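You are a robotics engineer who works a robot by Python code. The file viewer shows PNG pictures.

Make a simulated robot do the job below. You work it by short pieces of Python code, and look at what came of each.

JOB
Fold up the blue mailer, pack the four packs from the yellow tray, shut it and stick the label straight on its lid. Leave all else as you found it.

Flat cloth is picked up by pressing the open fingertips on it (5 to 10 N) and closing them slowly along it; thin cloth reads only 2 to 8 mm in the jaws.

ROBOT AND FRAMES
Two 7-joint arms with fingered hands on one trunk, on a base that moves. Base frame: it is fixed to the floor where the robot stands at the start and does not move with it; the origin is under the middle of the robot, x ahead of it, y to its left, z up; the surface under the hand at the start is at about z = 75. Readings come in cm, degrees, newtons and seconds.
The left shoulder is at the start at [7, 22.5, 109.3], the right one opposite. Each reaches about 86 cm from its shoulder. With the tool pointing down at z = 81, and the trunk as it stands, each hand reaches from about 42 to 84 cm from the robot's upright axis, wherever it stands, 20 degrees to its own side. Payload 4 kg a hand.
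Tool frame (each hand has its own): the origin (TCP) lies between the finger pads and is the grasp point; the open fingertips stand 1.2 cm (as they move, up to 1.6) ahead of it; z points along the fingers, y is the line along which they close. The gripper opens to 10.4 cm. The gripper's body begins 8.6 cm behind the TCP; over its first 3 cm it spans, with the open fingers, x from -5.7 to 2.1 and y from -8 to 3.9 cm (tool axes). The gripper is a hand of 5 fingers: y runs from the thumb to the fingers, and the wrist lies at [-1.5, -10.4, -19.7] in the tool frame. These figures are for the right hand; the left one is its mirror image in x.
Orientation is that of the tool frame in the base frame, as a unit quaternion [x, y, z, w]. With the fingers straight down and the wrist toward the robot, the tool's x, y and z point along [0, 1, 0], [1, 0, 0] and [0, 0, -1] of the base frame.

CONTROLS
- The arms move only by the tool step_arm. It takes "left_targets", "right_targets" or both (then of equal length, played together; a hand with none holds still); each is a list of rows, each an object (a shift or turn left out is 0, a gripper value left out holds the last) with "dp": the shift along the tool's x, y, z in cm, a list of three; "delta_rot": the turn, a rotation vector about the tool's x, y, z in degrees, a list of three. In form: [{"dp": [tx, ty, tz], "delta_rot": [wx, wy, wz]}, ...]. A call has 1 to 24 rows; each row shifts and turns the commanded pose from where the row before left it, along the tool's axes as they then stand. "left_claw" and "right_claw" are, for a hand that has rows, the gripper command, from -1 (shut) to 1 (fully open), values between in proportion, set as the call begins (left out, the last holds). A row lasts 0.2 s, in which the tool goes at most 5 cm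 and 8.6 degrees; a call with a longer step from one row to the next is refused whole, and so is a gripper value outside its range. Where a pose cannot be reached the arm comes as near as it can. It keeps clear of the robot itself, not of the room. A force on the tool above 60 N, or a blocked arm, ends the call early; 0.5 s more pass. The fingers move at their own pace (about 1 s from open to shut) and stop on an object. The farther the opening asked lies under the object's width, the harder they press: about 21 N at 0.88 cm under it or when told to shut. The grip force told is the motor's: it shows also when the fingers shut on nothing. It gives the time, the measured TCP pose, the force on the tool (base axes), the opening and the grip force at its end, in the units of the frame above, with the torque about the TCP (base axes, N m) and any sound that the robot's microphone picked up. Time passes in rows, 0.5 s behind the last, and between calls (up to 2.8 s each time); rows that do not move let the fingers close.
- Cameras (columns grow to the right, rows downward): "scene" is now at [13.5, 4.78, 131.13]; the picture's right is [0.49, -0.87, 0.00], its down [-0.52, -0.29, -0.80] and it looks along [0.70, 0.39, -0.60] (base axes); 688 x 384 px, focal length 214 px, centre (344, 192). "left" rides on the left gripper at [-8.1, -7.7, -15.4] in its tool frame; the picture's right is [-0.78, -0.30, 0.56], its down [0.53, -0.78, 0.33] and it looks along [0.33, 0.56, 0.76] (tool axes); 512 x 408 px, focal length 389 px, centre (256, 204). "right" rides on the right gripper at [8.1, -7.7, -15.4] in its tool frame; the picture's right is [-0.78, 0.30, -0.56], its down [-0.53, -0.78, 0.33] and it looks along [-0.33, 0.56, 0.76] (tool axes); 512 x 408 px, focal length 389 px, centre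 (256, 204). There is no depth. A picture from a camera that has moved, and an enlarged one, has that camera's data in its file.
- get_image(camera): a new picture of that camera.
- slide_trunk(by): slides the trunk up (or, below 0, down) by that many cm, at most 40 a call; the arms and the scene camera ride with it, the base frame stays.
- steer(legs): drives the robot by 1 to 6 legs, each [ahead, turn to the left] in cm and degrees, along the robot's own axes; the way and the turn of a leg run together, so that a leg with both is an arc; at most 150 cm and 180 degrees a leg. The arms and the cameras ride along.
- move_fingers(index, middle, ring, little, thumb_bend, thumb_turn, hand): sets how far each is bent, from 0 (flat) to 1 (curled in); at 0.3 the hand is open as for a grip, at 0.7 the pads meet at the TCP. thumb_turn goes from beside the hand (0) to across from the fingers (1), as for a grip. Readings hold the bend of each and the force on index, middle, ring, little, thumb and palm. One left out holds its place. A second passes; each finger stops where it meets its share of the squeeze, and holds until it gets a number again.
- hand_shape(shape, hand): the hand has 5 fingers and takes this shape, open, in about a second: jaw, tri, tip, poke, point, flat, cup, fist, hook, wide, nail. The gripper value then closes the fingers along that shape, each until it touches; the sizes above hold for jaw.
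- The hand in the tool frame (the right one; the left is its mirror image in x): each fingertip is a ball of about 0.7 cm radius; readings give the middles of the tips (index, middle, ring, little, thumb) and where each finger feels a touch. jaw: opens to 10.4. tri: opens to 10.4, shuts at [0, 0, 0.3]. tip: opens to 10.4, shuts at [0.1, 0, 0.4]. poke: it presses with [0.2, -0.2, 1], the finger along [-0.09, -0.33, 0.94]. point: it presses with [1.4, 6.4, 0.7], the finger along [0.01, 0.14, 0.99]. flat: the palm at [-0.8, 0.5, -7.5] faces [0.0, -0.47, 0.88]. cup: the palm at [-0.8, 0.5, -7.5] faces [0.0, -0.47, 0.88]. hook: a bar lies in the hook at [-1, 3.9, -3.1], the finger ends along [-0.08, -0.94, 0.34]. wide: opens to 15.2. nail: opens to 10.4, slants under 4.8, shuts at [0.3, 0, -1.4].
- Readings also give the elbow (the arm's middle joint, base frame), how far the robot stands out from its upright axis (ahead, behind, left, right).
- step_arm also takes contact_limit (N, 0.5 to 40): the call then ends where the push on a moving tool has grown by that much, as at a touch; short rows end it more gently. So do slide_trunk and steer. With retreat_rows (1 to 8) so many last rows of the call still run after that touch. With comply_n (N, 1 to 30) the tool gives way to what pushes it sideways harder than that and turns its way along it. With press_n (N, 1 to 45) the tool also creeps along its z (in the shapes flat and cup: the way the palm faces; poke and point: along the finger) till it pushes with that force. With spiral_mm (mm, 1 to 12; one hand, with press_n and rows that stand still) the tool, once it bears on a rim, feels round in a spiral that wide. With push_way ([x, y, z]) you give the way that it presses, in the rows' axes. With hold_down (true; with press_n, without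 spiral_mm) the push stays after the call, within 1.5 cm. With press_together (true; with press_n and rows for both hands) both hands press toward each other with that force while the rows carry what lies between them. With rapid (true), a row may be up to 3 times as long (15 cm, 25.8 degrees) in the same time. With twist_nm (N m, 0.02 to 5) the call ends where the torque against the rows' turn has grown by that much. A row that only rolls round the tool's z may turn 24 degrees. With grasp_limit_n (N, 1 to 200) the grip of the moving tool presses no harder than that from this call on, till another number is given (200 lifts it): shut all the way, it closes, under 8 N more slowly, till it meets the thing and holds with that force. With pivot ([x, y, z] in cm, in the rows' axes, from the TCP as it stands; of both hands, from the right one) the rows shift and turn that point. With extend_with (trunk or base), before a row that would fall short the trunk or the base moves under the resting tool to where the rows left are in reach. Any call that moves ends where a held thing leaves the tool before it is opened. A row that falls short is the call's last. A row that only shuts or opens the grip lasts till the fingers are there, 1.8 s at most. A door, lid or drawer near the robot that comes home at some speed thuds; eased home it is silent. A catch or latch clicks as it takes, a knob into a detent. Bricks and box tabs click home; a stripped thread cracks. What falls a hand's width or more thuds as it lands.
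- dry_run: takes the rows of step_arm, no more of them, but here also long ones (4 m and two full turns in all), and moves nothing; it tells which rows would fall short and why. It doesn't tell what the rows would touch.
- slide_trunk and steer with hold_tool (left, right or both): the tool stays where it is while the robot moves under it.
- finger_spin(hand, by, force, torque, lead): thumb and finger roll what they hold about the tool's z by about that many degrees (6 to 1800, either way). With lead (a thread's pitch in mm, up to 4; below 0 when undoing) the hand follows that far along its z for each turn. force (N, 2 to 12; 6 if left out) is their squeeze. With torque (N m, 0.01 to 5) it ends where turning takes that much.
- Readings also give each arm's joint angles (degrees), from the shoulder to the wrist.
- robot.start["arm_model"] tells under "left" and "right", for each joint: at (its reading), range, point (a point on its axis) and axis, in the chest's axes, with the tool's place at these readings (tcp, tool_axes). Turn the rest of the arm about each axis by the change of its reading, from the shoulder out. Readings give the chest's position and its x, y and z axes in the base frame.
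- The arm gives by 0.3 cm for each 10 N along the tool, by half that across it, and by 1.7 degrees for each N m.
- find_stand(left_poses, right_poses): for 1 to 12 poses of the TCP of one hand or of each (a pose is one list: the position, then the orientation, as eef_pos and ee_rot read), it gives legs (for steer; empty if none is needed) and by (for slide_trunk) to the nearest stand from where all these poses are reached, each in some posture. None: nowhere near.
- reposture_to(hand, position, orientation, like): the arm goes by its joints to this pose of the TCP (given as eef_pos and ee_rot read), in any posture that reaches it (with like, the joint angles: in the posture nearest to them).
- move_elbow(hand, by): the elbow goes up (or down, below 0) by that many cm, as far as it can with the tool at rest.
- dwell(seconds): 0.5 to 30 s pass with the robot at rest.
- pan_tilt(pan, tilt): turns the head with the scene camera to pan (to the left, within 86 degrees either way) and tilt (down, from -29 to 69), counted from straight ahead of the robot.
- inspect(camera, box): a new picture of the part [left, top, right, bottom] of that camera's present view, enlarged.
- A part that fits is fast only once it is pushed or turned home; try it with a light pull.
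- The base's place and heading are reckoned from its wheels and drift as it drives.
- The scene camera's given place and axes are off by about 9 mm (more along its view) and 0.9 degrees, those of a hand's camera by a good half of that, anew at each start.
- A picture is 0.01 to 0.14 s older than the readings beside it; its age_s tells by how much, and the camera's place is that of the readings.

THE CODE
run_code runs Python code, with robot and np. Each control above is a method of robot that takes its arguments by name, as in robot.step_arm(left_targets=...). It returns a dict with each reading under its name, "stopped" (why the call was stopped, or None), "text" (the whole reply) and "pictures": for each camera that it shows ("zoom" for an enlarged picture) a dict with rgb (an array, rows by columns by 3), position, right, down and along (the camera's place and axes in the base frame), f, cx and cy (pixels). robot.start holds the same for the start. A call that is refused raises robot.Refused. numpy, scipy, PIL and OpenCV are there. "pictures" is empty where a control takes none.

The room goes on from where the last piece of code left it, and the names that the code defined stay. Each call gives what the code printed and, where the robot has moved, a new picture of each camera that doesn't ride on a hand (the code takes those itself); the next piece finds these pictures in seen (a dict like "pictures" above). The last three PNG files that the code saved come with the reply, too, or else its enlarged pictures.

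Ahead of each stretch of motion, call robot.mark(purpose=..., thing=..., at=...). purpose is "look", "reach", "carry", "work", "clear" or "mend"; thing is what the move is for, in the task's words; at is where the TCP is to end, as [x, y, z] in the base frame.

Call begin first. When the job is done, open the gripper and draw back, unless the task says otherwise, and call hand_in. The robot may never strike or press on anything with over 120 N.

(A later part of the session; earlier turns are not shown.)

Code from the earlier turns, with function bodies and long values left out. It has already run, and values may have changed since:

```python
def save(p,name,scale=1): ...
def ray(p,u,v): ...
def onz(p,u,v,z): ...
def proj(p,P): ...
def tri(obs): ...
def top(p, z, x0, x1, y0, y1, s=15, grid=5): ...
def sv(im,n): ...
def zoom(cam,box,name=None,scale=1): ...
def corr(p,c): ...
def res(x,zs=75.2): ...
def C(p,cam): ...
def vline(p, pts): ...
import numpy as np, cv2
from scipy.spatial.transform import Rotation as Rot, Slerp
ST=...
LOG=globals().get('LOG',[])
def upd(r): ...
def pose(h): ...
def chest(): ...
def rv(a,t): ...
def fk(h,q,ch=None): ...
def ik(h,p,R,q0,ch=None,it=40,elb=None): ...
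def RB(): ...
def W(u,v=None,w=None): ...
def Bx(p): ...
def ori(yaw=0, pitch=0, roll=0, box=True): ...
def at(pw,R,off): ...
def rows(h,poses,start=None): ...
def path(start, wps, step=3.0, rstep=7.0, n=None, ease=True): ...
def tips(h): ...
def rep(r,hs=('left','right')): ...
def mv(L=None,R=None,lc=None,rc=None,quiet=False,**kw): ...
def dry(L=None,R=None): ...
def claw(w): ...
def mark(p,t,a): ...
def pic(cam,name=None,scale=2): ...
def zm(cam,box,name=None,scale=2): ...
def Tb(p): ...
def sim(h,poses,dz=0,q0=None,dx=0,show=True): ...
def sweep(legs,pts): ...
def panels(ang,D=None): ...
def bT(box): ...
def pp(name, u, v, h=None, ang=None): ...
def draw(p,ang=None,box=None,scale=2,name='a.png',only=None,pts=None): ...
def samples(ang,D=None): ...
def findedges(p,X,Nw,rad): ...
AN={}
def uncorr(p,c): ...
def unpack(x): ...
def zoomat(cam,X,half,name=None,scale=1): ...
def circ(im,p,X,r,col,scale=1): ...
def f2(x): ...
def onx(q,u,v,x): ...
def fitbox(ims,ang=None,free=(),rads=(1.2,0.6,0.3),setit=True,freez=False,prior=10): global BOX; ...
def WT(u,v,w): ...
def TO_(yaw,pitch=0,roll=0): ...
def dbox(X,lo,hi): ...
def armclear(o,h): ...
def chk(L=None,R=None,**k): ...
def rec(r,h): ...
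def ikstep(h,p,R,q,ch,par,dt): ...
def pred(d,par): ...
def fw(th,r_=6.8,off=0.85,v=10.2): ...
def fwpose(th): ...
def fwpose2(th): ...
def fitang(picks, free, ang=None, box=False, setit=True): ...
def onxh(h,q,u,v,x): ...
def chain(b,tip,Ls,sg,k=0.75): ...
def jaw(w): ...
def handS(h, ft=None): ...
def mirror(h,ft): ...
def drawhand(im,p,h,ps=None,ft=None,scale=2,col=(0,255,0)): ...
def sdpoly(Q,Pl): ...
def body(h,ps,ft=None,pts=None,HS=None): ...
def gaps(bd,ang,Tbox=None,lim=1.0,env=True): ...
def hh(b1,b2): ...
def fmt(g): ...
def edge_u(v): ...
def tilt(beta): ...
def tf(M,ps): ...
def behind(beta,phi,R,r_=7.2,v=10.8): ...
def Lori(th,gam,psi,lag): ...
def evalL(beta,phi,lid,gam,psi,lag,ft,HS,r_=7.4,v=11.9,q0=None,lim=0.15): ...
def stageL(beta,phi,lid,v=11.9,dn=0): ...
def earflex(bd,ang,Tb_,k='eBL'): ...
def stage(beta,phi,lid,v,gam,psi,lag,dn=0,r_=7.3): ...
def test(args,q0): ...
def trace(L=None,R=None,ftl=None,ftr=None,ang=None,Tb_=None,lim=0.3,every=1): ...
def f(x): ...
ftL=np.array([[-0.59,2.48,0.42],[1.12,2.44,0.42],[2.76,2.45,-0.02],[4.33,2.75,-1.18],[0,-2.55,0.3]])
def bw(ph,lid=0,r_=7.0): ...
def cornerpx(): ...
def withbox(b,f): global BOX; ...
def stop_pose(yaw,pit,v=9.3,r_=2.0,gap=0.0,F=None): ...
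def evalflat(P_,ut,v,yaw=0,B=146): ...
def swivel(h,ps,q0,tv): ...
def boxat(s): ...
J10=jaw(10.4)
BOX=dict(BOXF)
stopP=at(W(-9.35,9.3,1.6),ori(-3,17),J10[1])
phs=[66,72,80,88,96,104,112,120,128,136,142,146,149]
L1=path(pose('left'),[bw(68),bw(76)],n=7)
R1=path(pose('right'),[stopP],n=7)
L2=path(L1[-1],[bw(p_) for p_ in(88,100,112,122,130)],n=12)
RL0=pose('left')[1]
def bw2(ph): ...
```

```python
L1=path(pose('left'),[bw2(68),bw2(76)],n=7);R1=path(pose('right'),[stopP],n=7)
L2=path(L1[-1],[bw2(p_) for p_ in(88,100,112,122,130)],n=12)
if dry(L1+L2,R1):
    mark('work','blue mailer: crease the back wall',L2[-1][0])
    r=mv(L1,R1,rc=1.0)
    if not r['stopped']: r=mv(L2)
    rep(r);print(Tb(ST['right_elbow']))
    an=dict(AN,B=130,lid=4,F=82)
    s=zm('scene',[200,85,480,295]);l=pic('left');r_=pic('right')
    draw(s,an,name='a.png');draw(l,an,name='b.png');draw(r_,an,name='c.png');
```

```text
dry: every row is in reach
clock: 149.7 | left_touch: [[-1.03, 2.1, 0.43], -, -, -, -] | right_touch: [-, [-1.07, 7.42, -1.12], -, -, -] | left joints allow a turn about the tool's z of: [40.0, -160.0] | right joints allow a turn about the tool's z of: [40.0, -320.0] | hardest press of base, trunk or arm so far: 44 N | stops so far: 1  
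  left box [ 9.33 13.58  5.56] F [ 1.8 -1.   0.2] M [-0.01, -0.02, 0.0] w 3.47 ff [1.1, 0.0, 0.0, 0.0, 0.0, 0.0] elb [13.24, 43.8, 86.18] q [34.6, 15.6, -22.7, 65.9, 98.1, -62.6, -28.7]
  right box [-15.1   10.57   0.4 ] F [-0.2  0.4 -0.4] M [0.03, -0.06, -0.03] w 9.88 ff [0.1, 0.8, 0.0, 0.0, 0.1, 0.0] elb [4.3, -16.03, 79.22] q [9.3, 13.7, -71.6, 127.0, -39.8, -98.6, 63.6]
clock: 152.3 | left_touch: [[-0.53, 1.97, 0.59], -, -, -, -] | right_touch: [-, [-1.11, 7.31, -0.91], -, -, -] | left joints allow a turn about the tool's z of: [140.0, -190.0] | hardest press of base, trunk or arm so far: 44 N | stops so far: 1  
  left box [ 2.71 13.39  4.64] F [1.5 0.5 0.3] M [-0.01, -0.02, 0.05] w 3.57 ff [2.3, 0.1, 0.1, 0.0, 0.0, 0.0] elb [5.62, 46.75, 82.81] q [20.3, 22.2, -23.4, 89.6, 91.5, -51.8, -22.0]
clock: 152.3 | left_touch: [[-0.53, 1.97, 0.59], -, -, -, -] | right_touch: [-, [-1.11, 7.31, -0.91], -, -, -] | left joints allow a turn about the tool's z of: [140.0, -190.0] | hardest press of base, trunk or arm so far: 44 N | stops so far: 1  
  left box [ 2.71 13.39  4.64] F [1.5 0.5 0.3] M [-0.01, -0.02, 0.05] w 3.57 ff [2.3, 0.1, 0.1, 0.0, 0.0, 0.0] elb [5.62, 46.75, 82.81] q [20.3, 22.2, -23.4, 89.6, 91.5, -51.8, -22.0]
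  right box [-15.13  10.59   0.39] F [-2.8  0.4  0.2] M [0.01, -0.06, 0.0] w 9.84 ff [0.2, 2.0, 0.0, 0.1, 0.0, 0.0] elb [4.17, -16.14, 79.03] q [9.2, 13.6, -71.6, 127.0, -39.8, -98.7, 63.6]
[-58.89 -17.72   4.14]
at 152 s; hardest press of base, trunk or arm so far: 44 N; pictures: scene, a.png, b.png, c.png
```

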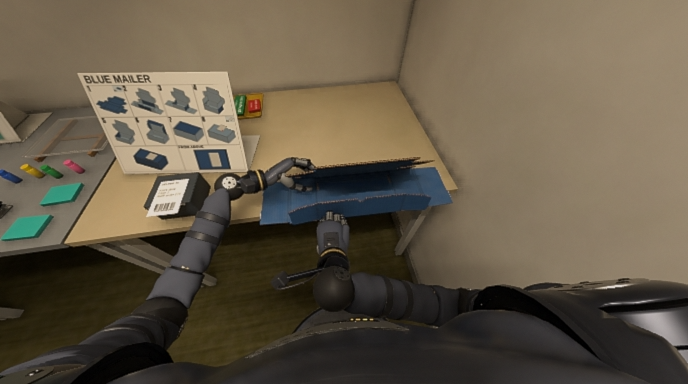

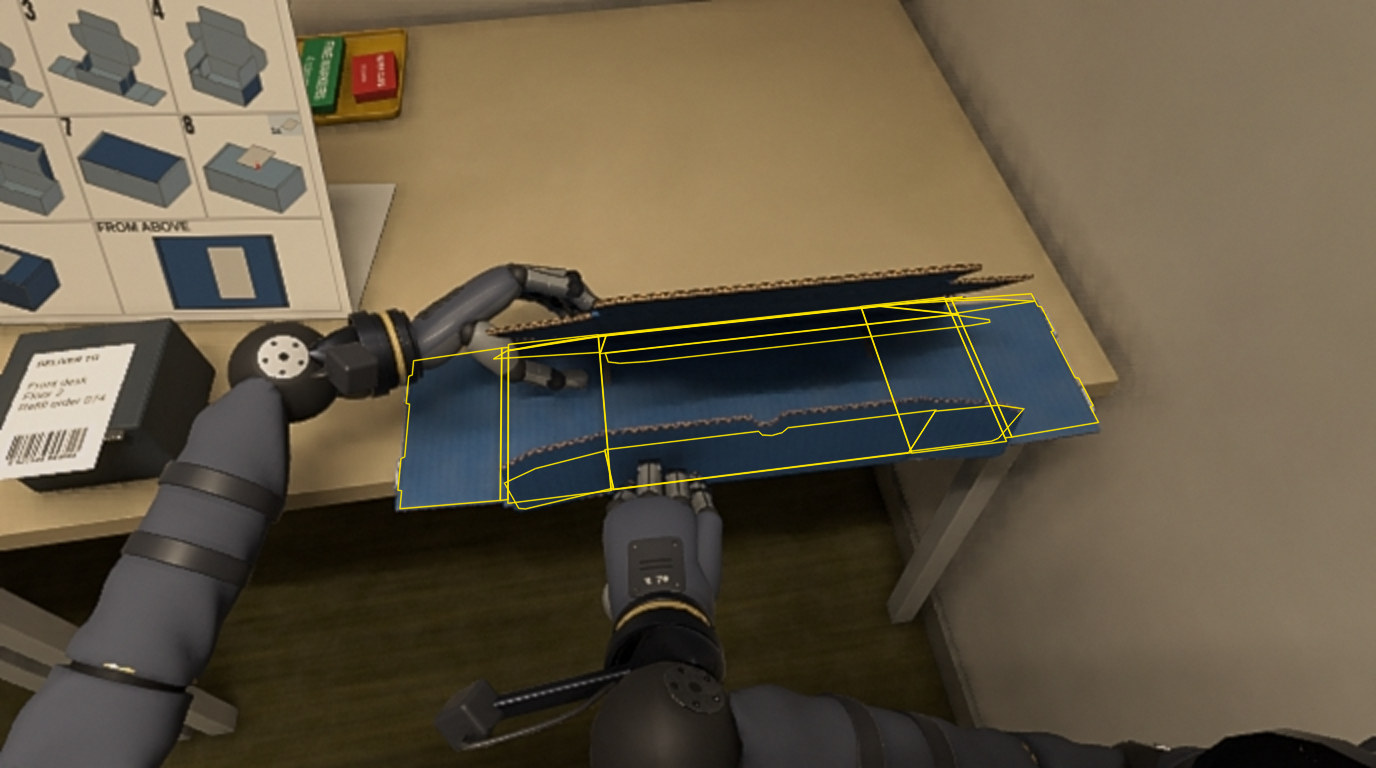

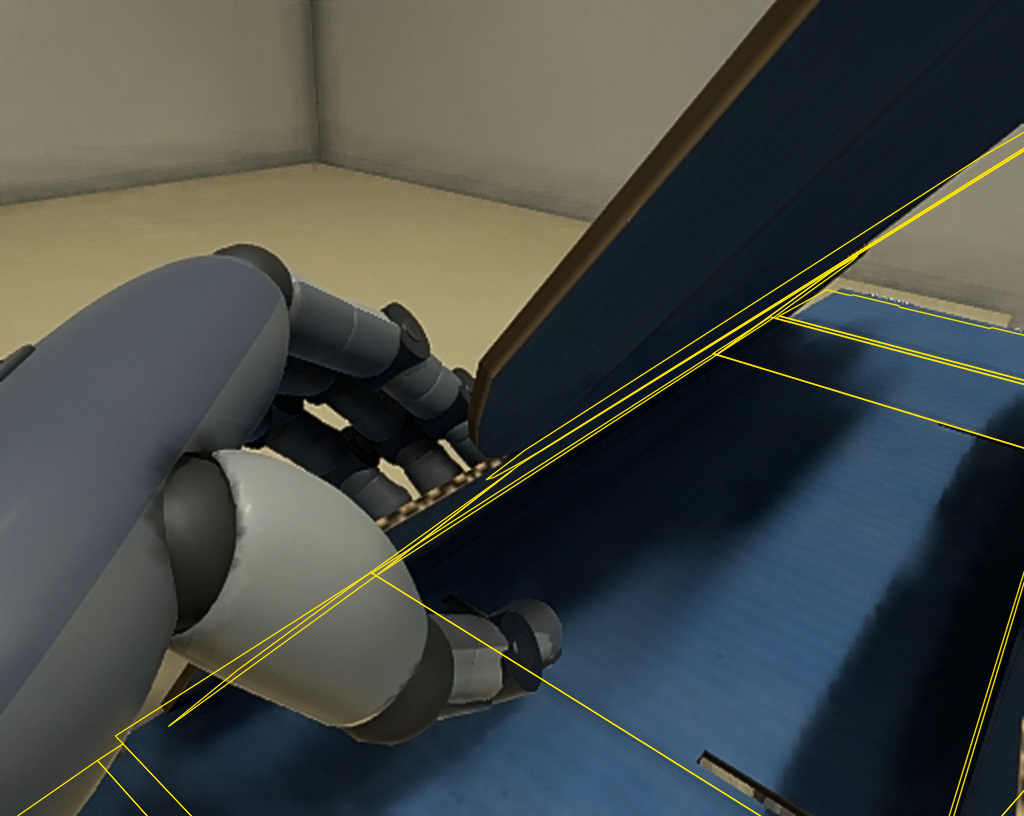

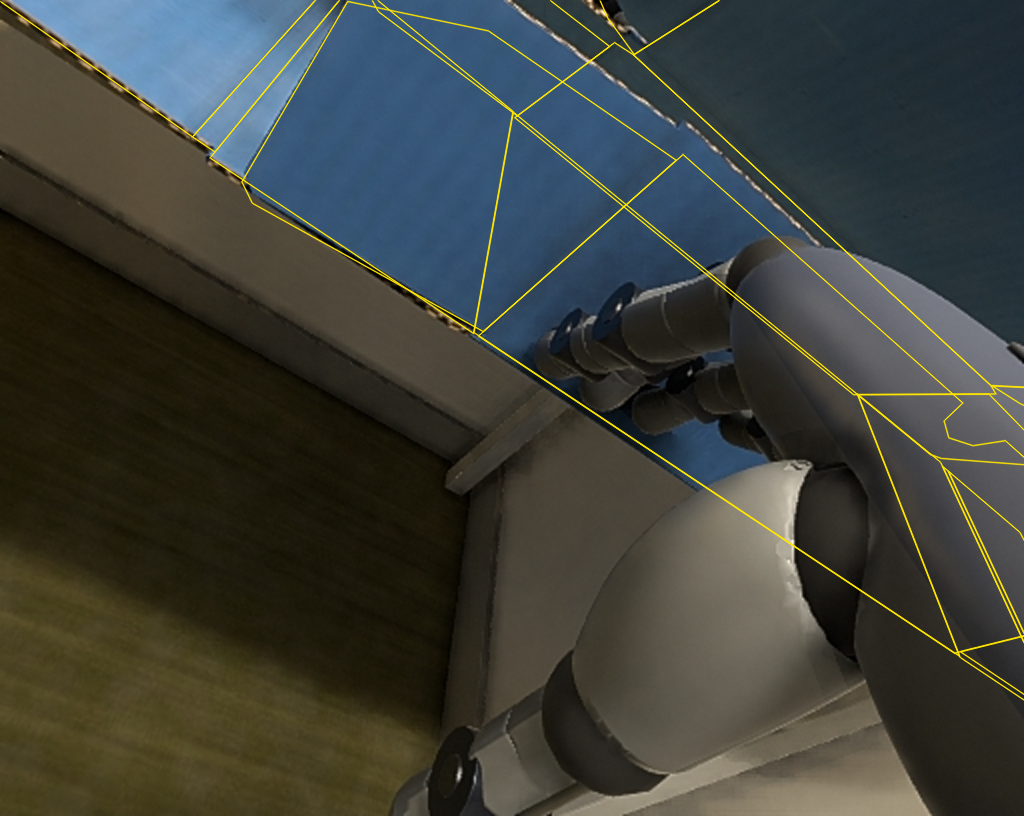

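```python
L3=path(pose('left'),[bw(p_) for p_ in(138,145,151,154)],n=9,ease=False)
mark('work','blue mailer: crease the back wall',L3[-1][0])
r=mv(L3,contact_limit=5)
r=upd(robot.dwell(seconds=4));rep(r)
print(Bx(tips('left')).round(2))
an=dict(AN,B=146,lid=4,F=86)
s=zm('scene',[200,85,480,295]);l=pic('left');r_=pic('right')
draw(s,an,name='a.png');draw(l,an,name='b.png');draw(r_,an,name='c.png');
```

```text
clock: 154.3 | left_touch: [[-0.64, 2.04, 0.75], -, -, -, -] | right_touch: [[1.01, 6.35, 0.83], [-0.98, 7.35, -0.91], -, -, -] | left joints allow a turn about the tool's z of: [140.0, -180.0] | hardest press of base, trunk or arm so far: 44 N | stops so far: 1 | stopped in row 8 (left hand): the force on the tool changed by as much as was asked; the commanded pose now lies on the row's line, as far along as the tool got | STOP: stopped in row 8 (left hand): the force on the tool changed by as much as was asked; the commanded pose now lies on the row's line, as far along as the tool got
  left box [ 1.97 13.81  3.84] F [2.2 0.2 2.2] M [-0.05, -0.01, 0.07] w 3.56 ff [4.2, 0.0, 0.0, 0.0, 0.0, 0.0] elb [5.4, 47.39, 83.09] q [20.5, 23.7, -24.8, 92.2, 88.7, -52.5, -32.7]
clock: 158.8 | left_mean force: [2.26, 0.16, 3.03] | left_touch: [[-0.69, 2.0, 0.69], -, -, -, -] | right_mean force: [-1.99, -0.43, 0.4] | right_touch: [-, [-1.03, 7.32, -0.92], -, -, -] | hardest press of base, trunk or arm so far: 44 N | stops so far: 1  
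  left box [ 1.95 13.83  3.82] F [1.  0.6 3.1] M [-0.06, 0.04, 0.07] w 3.58 ff [3.2, 0.0, 0.0, 0.0, 0.0, 0.1] elb [5.41, 47.41, 83.23] q [20.4, 23.7, -24.8, 92.2, 88.7, -52.6, -32.6]
  right box [-15.23  10.65   0.58] F [-1.4  0.   0.1] M [0.02, -0.05, -0.02] w 9.59 ff [0.1, 1.6, 0.0, 0.0, 0.0, 0.0] elb [4.17, -16.14, 79.03] q [9.2, 13.6, -71.7, 127.1, -39.9, -98.8, 63.6]
[[ 3.02 11.93  4.94]
 [ 4.36 12.56  4.24]
 [ 5.62 13.61  3.8 ]
 [ 7.06 14.89  4.11]
 [ 0.32 15.14  2.35]]
at 161 s; hardest press of base, trunk or arm so far: 44 N; pictures: scene, a.png, b.png, c.png
```

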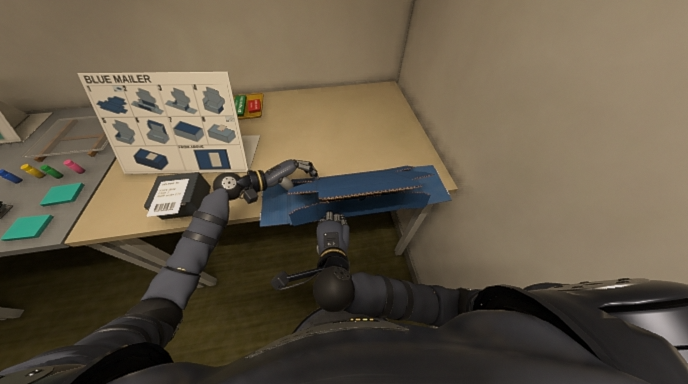

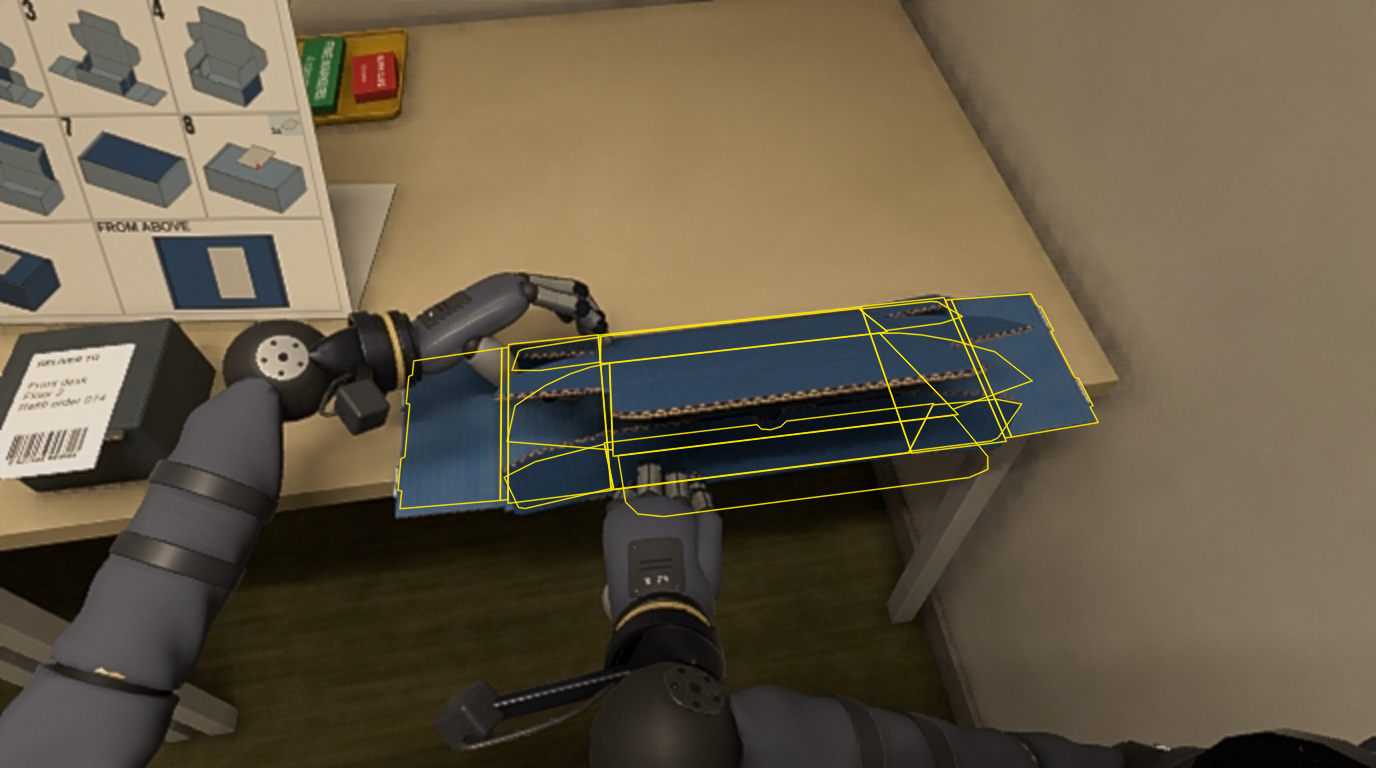

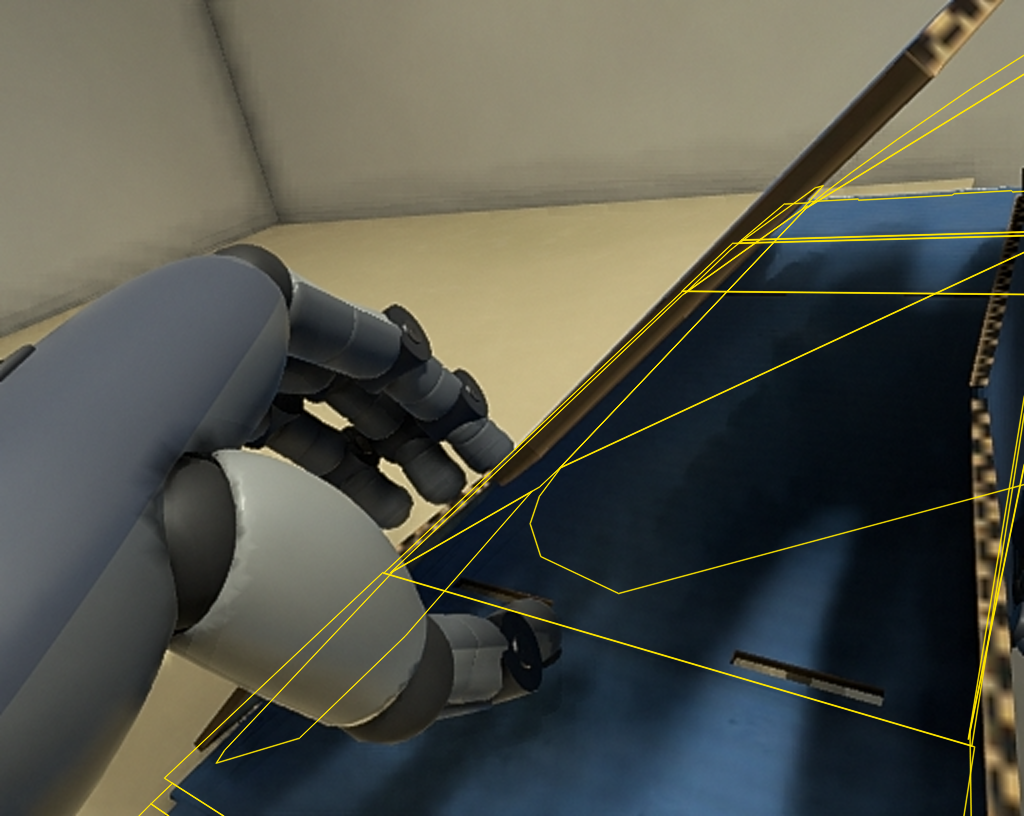

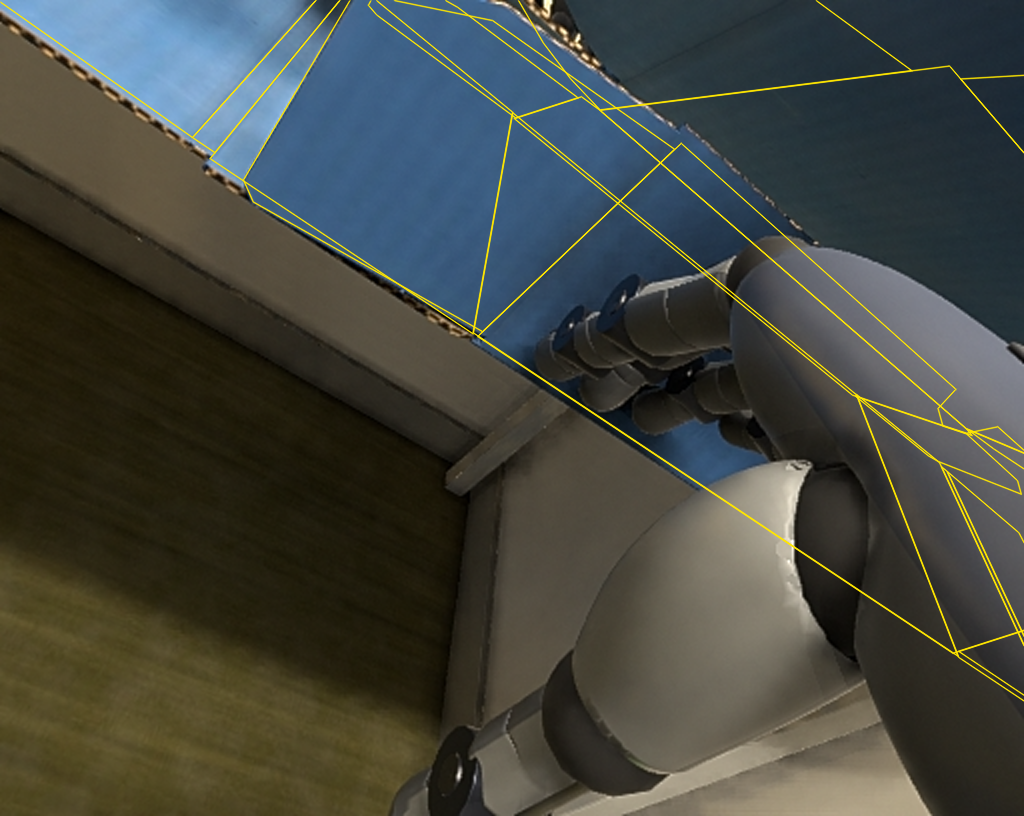

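```python
BOXs=dict(BOX)
picks=[(s,496,397,'dL',29,18.71),(s,1031,327,'dR',29,-18.71),(s,397,516,'inL',-7.53,29.32),(s,1096,426,'inR',-7.53,-29.32),(s,1031,291,'inR',7.53,-29.32),
(l,736,657,'base',-2.62,11.955),(l,883,697,'base',-6.0,11.955),(l,503,480,'lid',16.55,11.57),(l,925,65,'dL',29,18.71),(l,198,747,'eBL',8.6,19.8),(r_,684,127,'F',-16.22,12.34),(r_,206,168,'SL',-8.25,20.81)]
AN.update(B=140,lid=2,F=90)
fitang(picks,['B','lid','F','eBL'],box=True)
print(BOX,Tb(BOX['c']),AN)
draw(s,name='a.png');draw(l,name='b.png');
print(fmt(gaps(body('left',pose('left')),AN,lim=0.8)))
print([ (x['clock'],x.get('left_ft_force'),x.get('left_finger forces')) for x in LOG[-3:]])
```

```text
{'B': np.float64(139.5), 'lid': np.float64(-2.0), 'F': np.float64(93.4), 'eBL': np.float64(-3.1)} shift [-0.24  0.18  0.69] res cm [ 0.02 -0.14  0.17  0.27  0.12 -0.01  0.   -0.39 -0.37  0.3  -0.21  0.15 -0.12  0.18  0.95 -0.91 -0.23  0.06 -0.1   0.08 -0.21  0.08 -0.22 -0.03]
{'c': array([39.85,  4.87, 74.89]), 'yaw': np.float64(5.538596627503702)} [-21.33  -0.29   0.  ] {'F': np.float64(93.37855372115743), 'B': np.float64(139.47117826826732), 'lid': np.float64(-2.0359940956799827), 'eFL': np.float64(-6.700014706151816), 'eBL': np.float64(-3.060582727521395), 'dL': np.float64(-0.7371828486843043)}
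B/index:-0.2 B/middle:0.2 eBL/index:0.1 eBL/middle:0.2 eBL/ring:0.6
[(152.3, [1.5, 0.6, 0.3], [2.3, 0.1, 0.1, 0.0, 0.0, 0.0]), (154.3, [2.2, 0.4, 2.2], [4.2, 0.0, 0.0, 0.0, 0.0, 0.0]), (158.8, [0.9, 0.7, 3.1], [3.2, 0.0, 0.0, 0.0, 0.0, 0.1])]
at 161 s; hardest press of base, trunk or arm so far: 44 N; pictures: a.png, b.png
```

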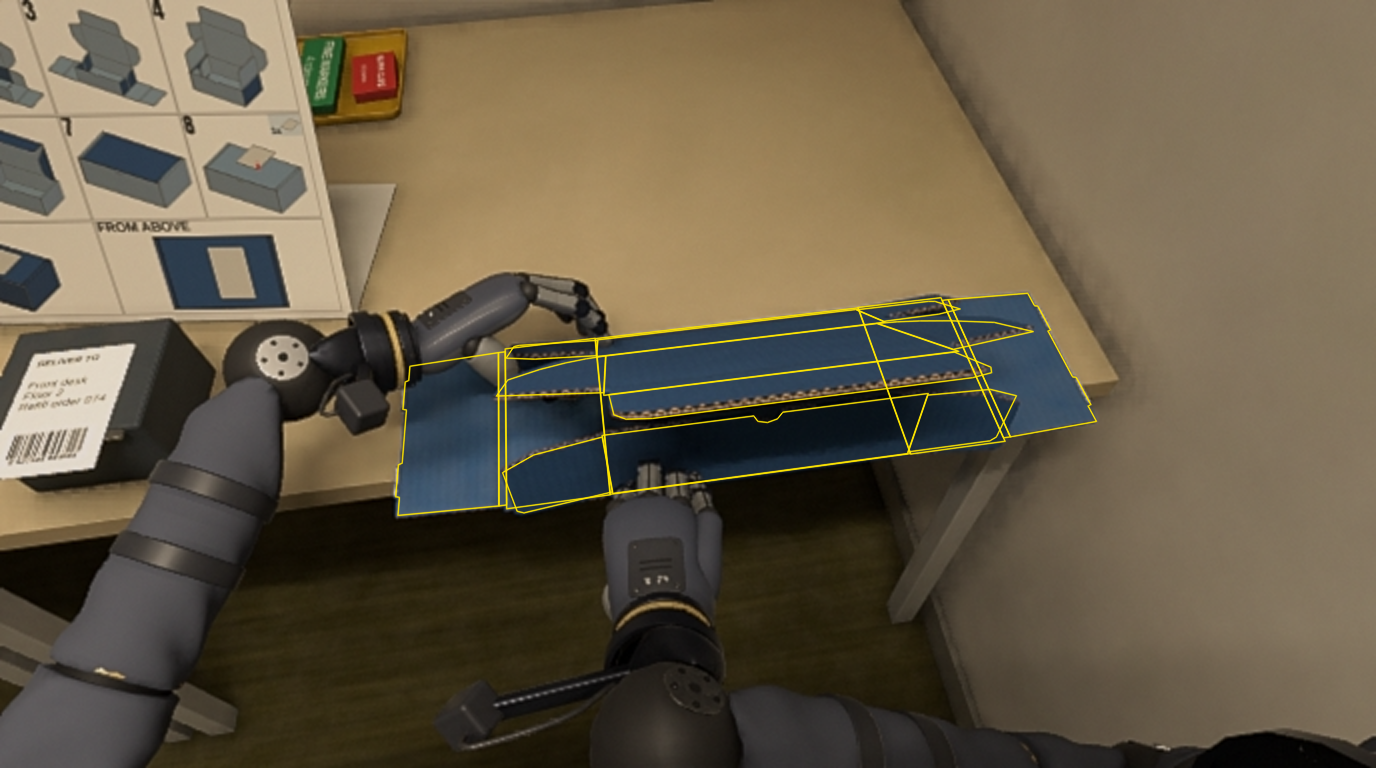

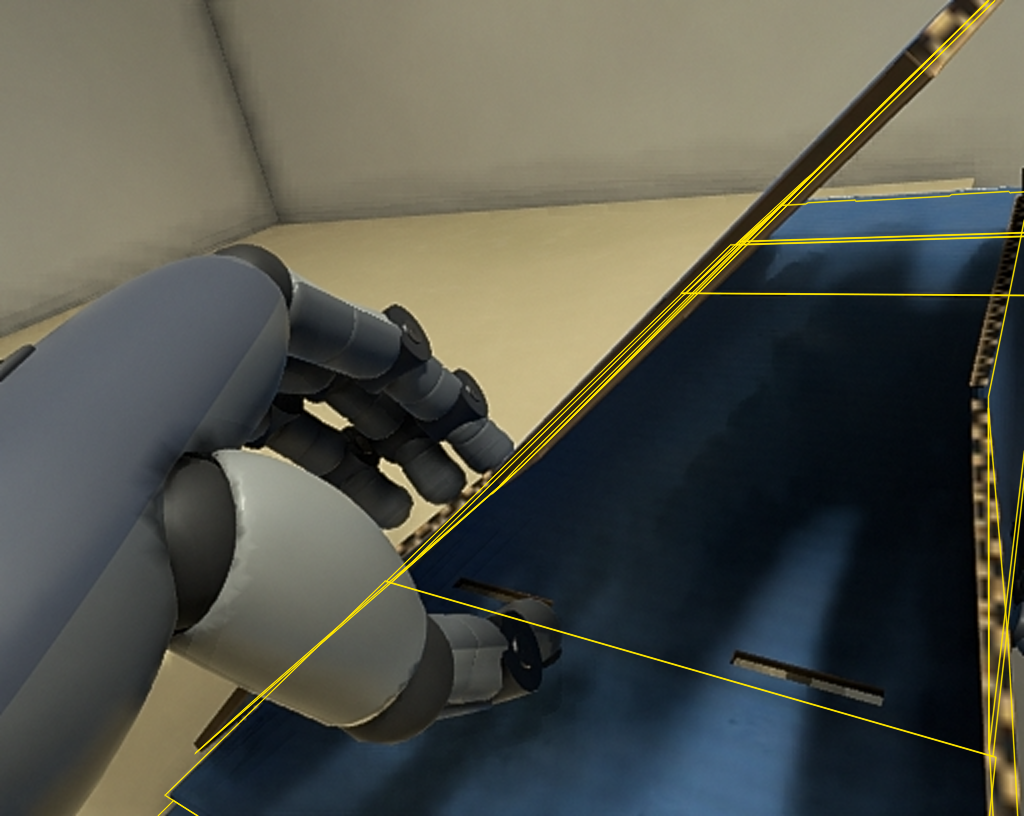

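```python
p0=pose('left');d=RB().apply([-0.55,0,-0.8])
L4=[(p0[0]+d*k/6,p0[1]) for k in range(1,7)]
r=mv(L4+[L4[-1]]*3,keep='l',contact_limit=8)
print(Bx(tips('left')).round(2))
s=zm('scene',[200,85,480,295]);l=pic('left')
draw(s,name='a.png');draw(l,name='b.png');
```

```text
clock: 163.2 | left_mean force: [6.06, 2.0, 8.93] | left_touch: [[-0.67, 2.25, 0.78], [0.68, 2.3, 1.14], -, -, -] | right_mean force: [-2.5, -0.2, 0.54] | right_touch: [-, [-1.03, 7.26, -0.86], -, -, -] | left joints allow a turn about the tool's z of: [140.0, -180.0] | hardest press of base, trunk or arm so far: 44 N | stops so far: 1  
  left box [ 1.9  13.65  3.6 ] F [7.  0.2 8.5] M [-0.17, -0.08, 0.13] w 3.62 ff [9.4, 1.6, 0.0, 0.0, 0.0, 0.0] elb [4.87, 47.44, 82.84] q [19.2, 23.8, -24.5, 92.8, 89.0, -51.8, -33.3]
[[ 3.04 11.62  4.94]
 [ 4.3  12.37  4.05]
 [ 5.57 13.4   3.61]
 [ 7.01 14.68  3.9 ]
 [ 0.29 14.95  2.11]]
at 165 s; hardest press of base, trunk or arm so far: 44 N; pictures: scene, a.png, b.png
```

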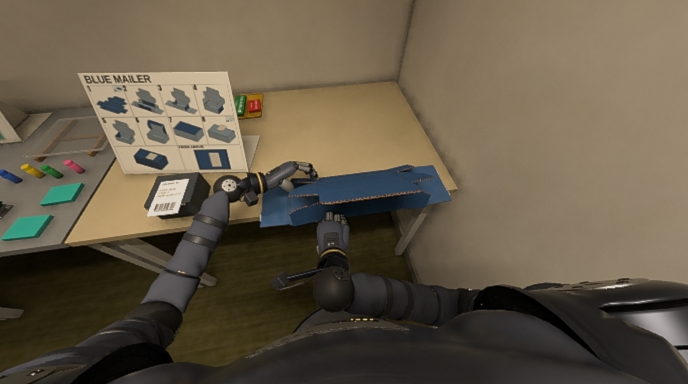

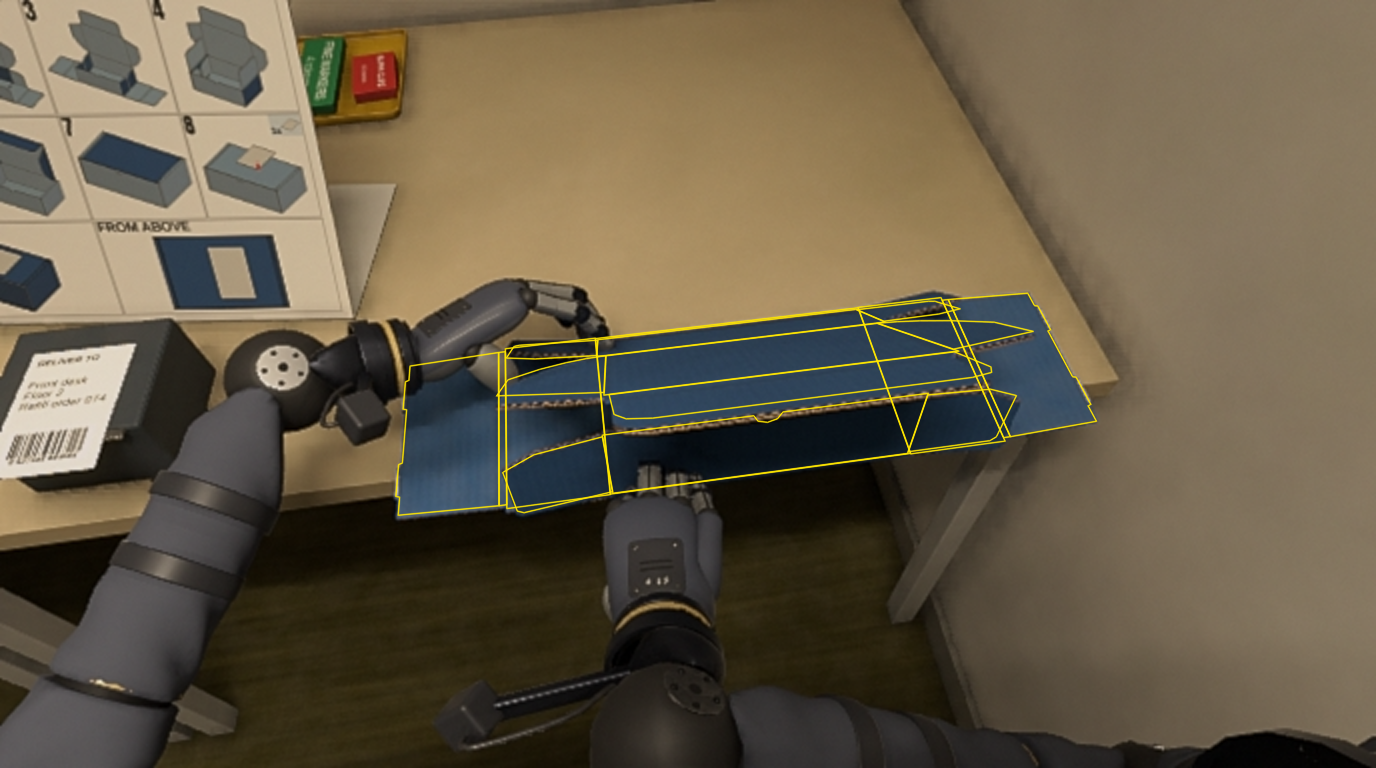

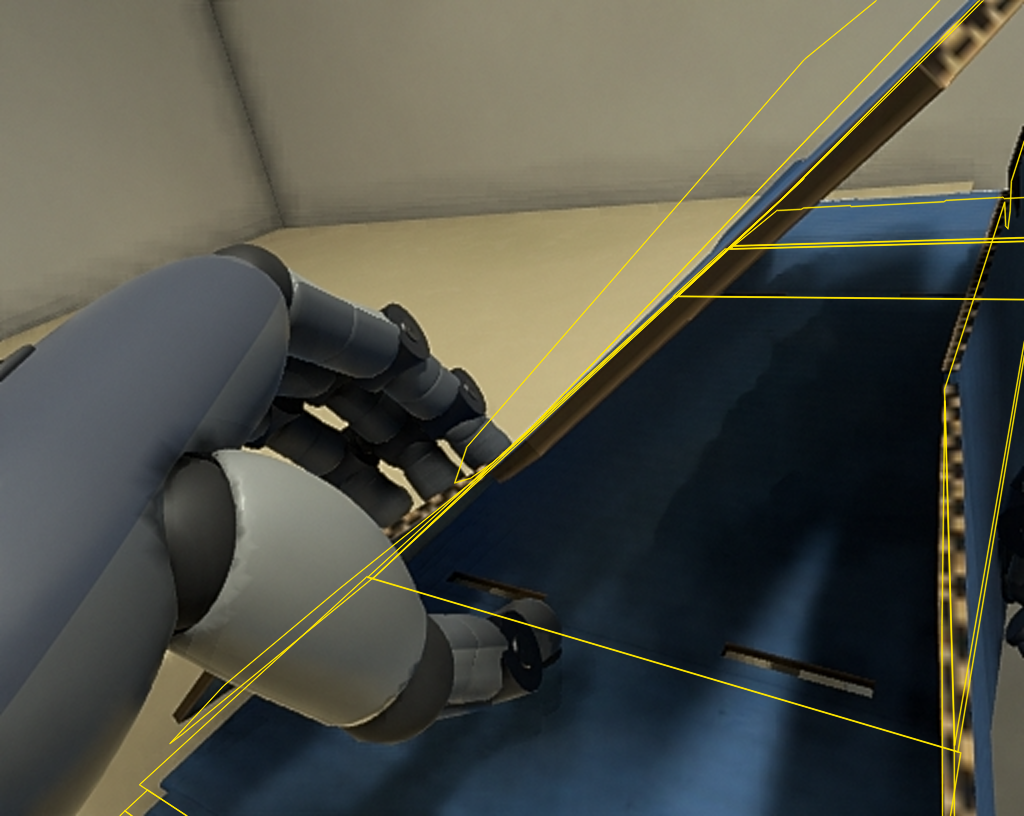

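```python
AN.update(B=141.5,lid=-2,eBL=-7)
bL=body('left',pose('left'))
ftr=np.array(ST['right_fingertips']);print(ftr)
def fpose(F,P_,r_=6.4,v=8.5,yaw=-3): return at(W(pp('F',-8.2-r_,v,-0.75,dict(AN,F=F))),ori(yaw,P_),ftr[1])
q=None
for F,P_,r_ in((93,20,2.5),(96,24,4),(102,28,5.5),(110,32,6.3),(120,35,6.4),(130,38,6.4),(138,40,6.4),(143,42,6.4),(148,42,6.4)):
    an=dict(AN,F=F);ps=fpose(F,P_,r_);o=sim('right',[ps],show=False,q0=q);q=o[-1][0];b=body('right',ps,ftr,pts=o[-1][3])
    print(F,'L:',fmt([g for g in gaps(bL,an,lim=1.5) if g[0] in('F','eFL')]),'| R:',fmt(gaps(b,an,lim=1.5)),hh(b,bL),'wr',Tb(o[-1][3][5]).round(0),'elb',Tb(o[-1][3][3]).round(0),q.round(0))
X,rr,nn=bL;m=(nn=='thumb')|(nn=='thenar');print(np.c_[Bx(X[m]),rr[m]].round(1))
```

```text
[[ 0.65  5.46  0.47]
 [-1.07  5.92  0.39]
 [-2.78  6.    0.06]
 [-4.29  5.7  -1.85]
 [ 0.01 -5.98  0.11]]
93 L:  | R: F/index:0.4 F/little:1.3 F/middle:0.1 F/ring:0.2 ('index', 'thumb', 9.2) wr [-52.   9.  16.] elb [-59. -19.   5.] [  9.  16. -72. 128. -41. -97.  64.]
96 L:  | R: F/index:0.3 F/middle:0.1 F/ring:0.3 ('index', 'thumb', 9.1) wr [-53.   9.  16.] elb [-59. -19.   5.] [ 10.  16. -74. 129. -45. -96.  65.]
102 L:  | R: F/index:0.3 F/middle:0.1 F/ring:0.3 ('index', 'thumb', 8.8) wr [-53.   9.  16.] elb [-58. -20.   5.] [ 11.  17. -75. 128. -49. -95.  66.]
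110 L:  | R: F/index:0.2 F/middle:0.1 F/ring:0.4 ('index', 'thumb', 8.1) wr [-53.   9.  15.] elb [-58. -20.   5.] [ 12.  17. -76. 127. -51. -93.  68.]
120 L:  | R: F/index:0.1 F/middle:0.1 F/ring:0.4 ('index', 'thumb', 7.2) wr [-52.   9.  13.] elb [-57. -20.   5.] [ 13.  18. -76. 124. -53. -90.  71.]
130 L:  | R: F/index:0.0 F/middle:0.1 F/ring:0.4 eFL/index:1.5 ('index', 'thumb', 6.3) wr [-51.   9.  11.] elb [-57. -21.   5.] [ 13.  19. -77. 121. -56. -88.  74.]
138 L:  | R: F/index:-0.1 F/middle:0.1 F/ring:0.5 eFL/index:1.5 ('index', 'thumb', 5.6) wr [-51.   9.  10.] elb [-57. -21.   5.] [ 14.  19. -77. 118. -58. -86.  77.]
143 L:  | R: F/index:-0.1 F/middle:0.1 F/ring:0.5 eFL/index:1.4 ('index', 'thumb', 5.2) wr [-51.   9.   9.] elb [-57. -21.   5.] [ 14.  19. -77. 116. -60. -85.  80.]
148 L: eFL/thumb:1.0 | R: F/index:-0.1 F/middle:0.1 F/ring:0.5 eFL/index:1.4 ('index', 'thumb', 4.8) wr [-50.   9.   8.] elb [-57. -21.   6.] [ 14.  19. -77. 115. -60. -84.  80.]
[[ 0.7 20.8  8.2  1.4]
 [ 0.4 20.4  7.5  1.5]
 [ 0.2 20.   6.8  1.6]
 [-0.1 19.4  5.7  1.4]
 [-0.3 19.   4.9  1.1]
 [-0.3 19.   4.9  1. ]
 [-0.3 18.6  4.5  0.9]
 [-0.4 18.3  4.1  0.9]
 [-0.4 17.9  3.7  0.9]
 [-0.5 17.5  3.2  0.9]
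 [-0.6 17.2  2.8  0.8]
 [-0.6 17.2  2.8  0.8]
 [-0.4 16.7  2.7  0.8]
 [-0.2 16.3  2.5  0.8]
 [-0.  15.8  2.4  0.8]
 [ 0.1 15.4  2.2  0.8]
 [ 0.3 15.   2.1  0.8]]
at 165 s; hardest press of base, trunk or arm so far: 44 N; pictures: none, as the robot has not moved
```

```python
wps=[fpose(*a) for a in((97,19,3.8),(104,22,5.6),(114,25,6.3),(124,29,6.4),(134,33,6.4))]
R2=path(pose('right'),wps,n=11)
R3=path(R2[-1],[fpose(142,35),fpose(149,36),fpose(153,36)],n=8,ease=False)
for ps,F in((R2[-1],134),(R3[-3],149)): print(fmt(gaps(body('right',ps,ftr),dict(AN,F=F),lim=1.5)))
chk(None,R2+R3)
if dry(None,R2+R3):
    mark('work','blue mailer: crease the front wall',R3[-1][0])
    r=mv(None,R2)
    rep(r,['left'])
    if not r['stopped']: r=mv(None,R3,contact_limit=6)
    rep(r,['left']);print(Bx(tips('right')).round(2),Tb(ST['right_elbow']))
    an=dict(AN,F=146)
    s=zm('scene',[200,85,480,295]);l=pic('left');r_=pic('right')
    draw(s,an,name='a.png');draw(l,an,name='b.png');draw(r_,an,name='c.png');
```

```text
F/index:0.0 F/middle:0.1 F/ring:0.4 eFL/index:1.5
F/index:0.0 F/middle:0.2 F/ring:0.6 eFL/index:1.5
right dz 0 maxerr 0.0 0.0 q [ 14.  19. -74. 117. -52. -85.  75.] elbowT [-56. -21.   5.] wristT [-49.   9.  10.] elbow v range -21.0 -18.0
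    right clear {'wall': 7.9, 'table': 22.0, 'stand': 39.5, 'card': 45.6}
dry: every row is in reach
clock: 170.4 | left_touch: [[-0.75, 2.07, 0.69], -, -, -, -] | right_touch: [-, [-0.71, 6.19, 1.08], -, -, -] | right joints allow a turn about the tool's z of: [60.0, -270.0] | hardest press of base, trunk or arm so far: 44 N | stops so far: 1  
  right box [-9.44  9.88  2.44] F [-3.5 -0.5  2.4] M [-0.01, -0.2, -0.06] w 9.77 ff [0.0, 3.6, 0.0, 0.0, 0.0, 0.0] elb [6.54, -18.25, 80.09] q [13.2, 17.8, -73.6, 122.6, -50.2, -88.9, 69.9]
clock: 170.4 | left_touch: [[-0.75, 2.07, 0.69], -, -, -, -] | right_touch: [-, [-0.71, 6.19, 1.08], -, -, -] | right joints allow a turn about the tool's z of: [60.0, -270.0] | hardest press of base, trunk or arm so far: 44 N | stops so far: 1  
  left box [ 1.94 13.5   3.37] F [ 2.9 -0.6  6.2] M [-0.11, -0.04, 0.07] w 3.6 ff [6.5, 0.0, 0.0, 0.1, 0.0, 0.1] elb [4.69, 47.19, 82.97] q [19.2, 23.8, -24.7, 92.6, 89.0, -52.1, -33.5]
clock: 172.2 | left_touch: [[-0.7, 1.94, 0.71], -, -, -, -] | right_touch: [-, [-0.7, 6.23, 1.22], -, -, -] | right joints allow a turn about the tool's z of: [60.0, -270.0] | hardest press of base, trunk or arm so far: 44 N | stops so far: 1 | stopped in row 4 (right hand): the force on the tool changed by as much as was asked; the commanded pose now lies on the row's line, as far along as the tool got | STOP: stopped in row 4 (right hand): the force on the tool changed by as much as was asked; the commanded pose now lies on the row's line, as far along as the tool got
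  right box [-9.27  9.77  2.3 ] F [-3.7 -1.3  1.9] M [0.0, -0.17, -0.07] w 9.78 ff [0.0, 3.5, 0.0, 0.1, 0.1, 0.1] elb [6.32, -18.74, 80.1] q [12.9, 18.4, -73.8, 122.0, -51.7, -87.4, 71.6]
clock: 172.2 | left_touch: [[-0.7, 1.94, 0.71], -, -, -, -] | right_touch: [-, [-0.7, 6.23, 1.22], -, -, -] | right joints allow a turn about the tool's z of: [60.0, -270.0] | hardest press of base, trunk or arm so far: 44 N | stops so far: 1 | stopped in row 4 (right hand): the force on the tool changed by as much as was asked; the commanded pose now lies on the row's line, as far along as the tool got | STOP: stopped in row 4 (right hand): the force on the tool changed by as much as was asked; the commanded pose now lies on the row's line, as far along as the tool got
  left box [ 1.88 13.51  3.51] F [ 2.6 -0.5  2.7] M [-0.06, 0.01, 0.07] w 3.43 ff [4.7, 0.1, 0.1, 0.1, 0.1, 0.0] elb [4.69, 47.19, 82.97] q [19.2, 23.7, -24.5, 92.7, 89.1, -51.9, -33.5]
[[ -4.5   10.17   5.05]
 [ -4.23   8.34   5.24]
 [ -4.45   6.73   5.67]
 [ -5.86   5.27   7.05]
 [-14.1   10.03  -1.21]] [-57.   -20.52   5.21]
at 175 s; hardest press of base, trunk or arm so far: 44 N; pictures: scene, a.png, b.png, c.png
```

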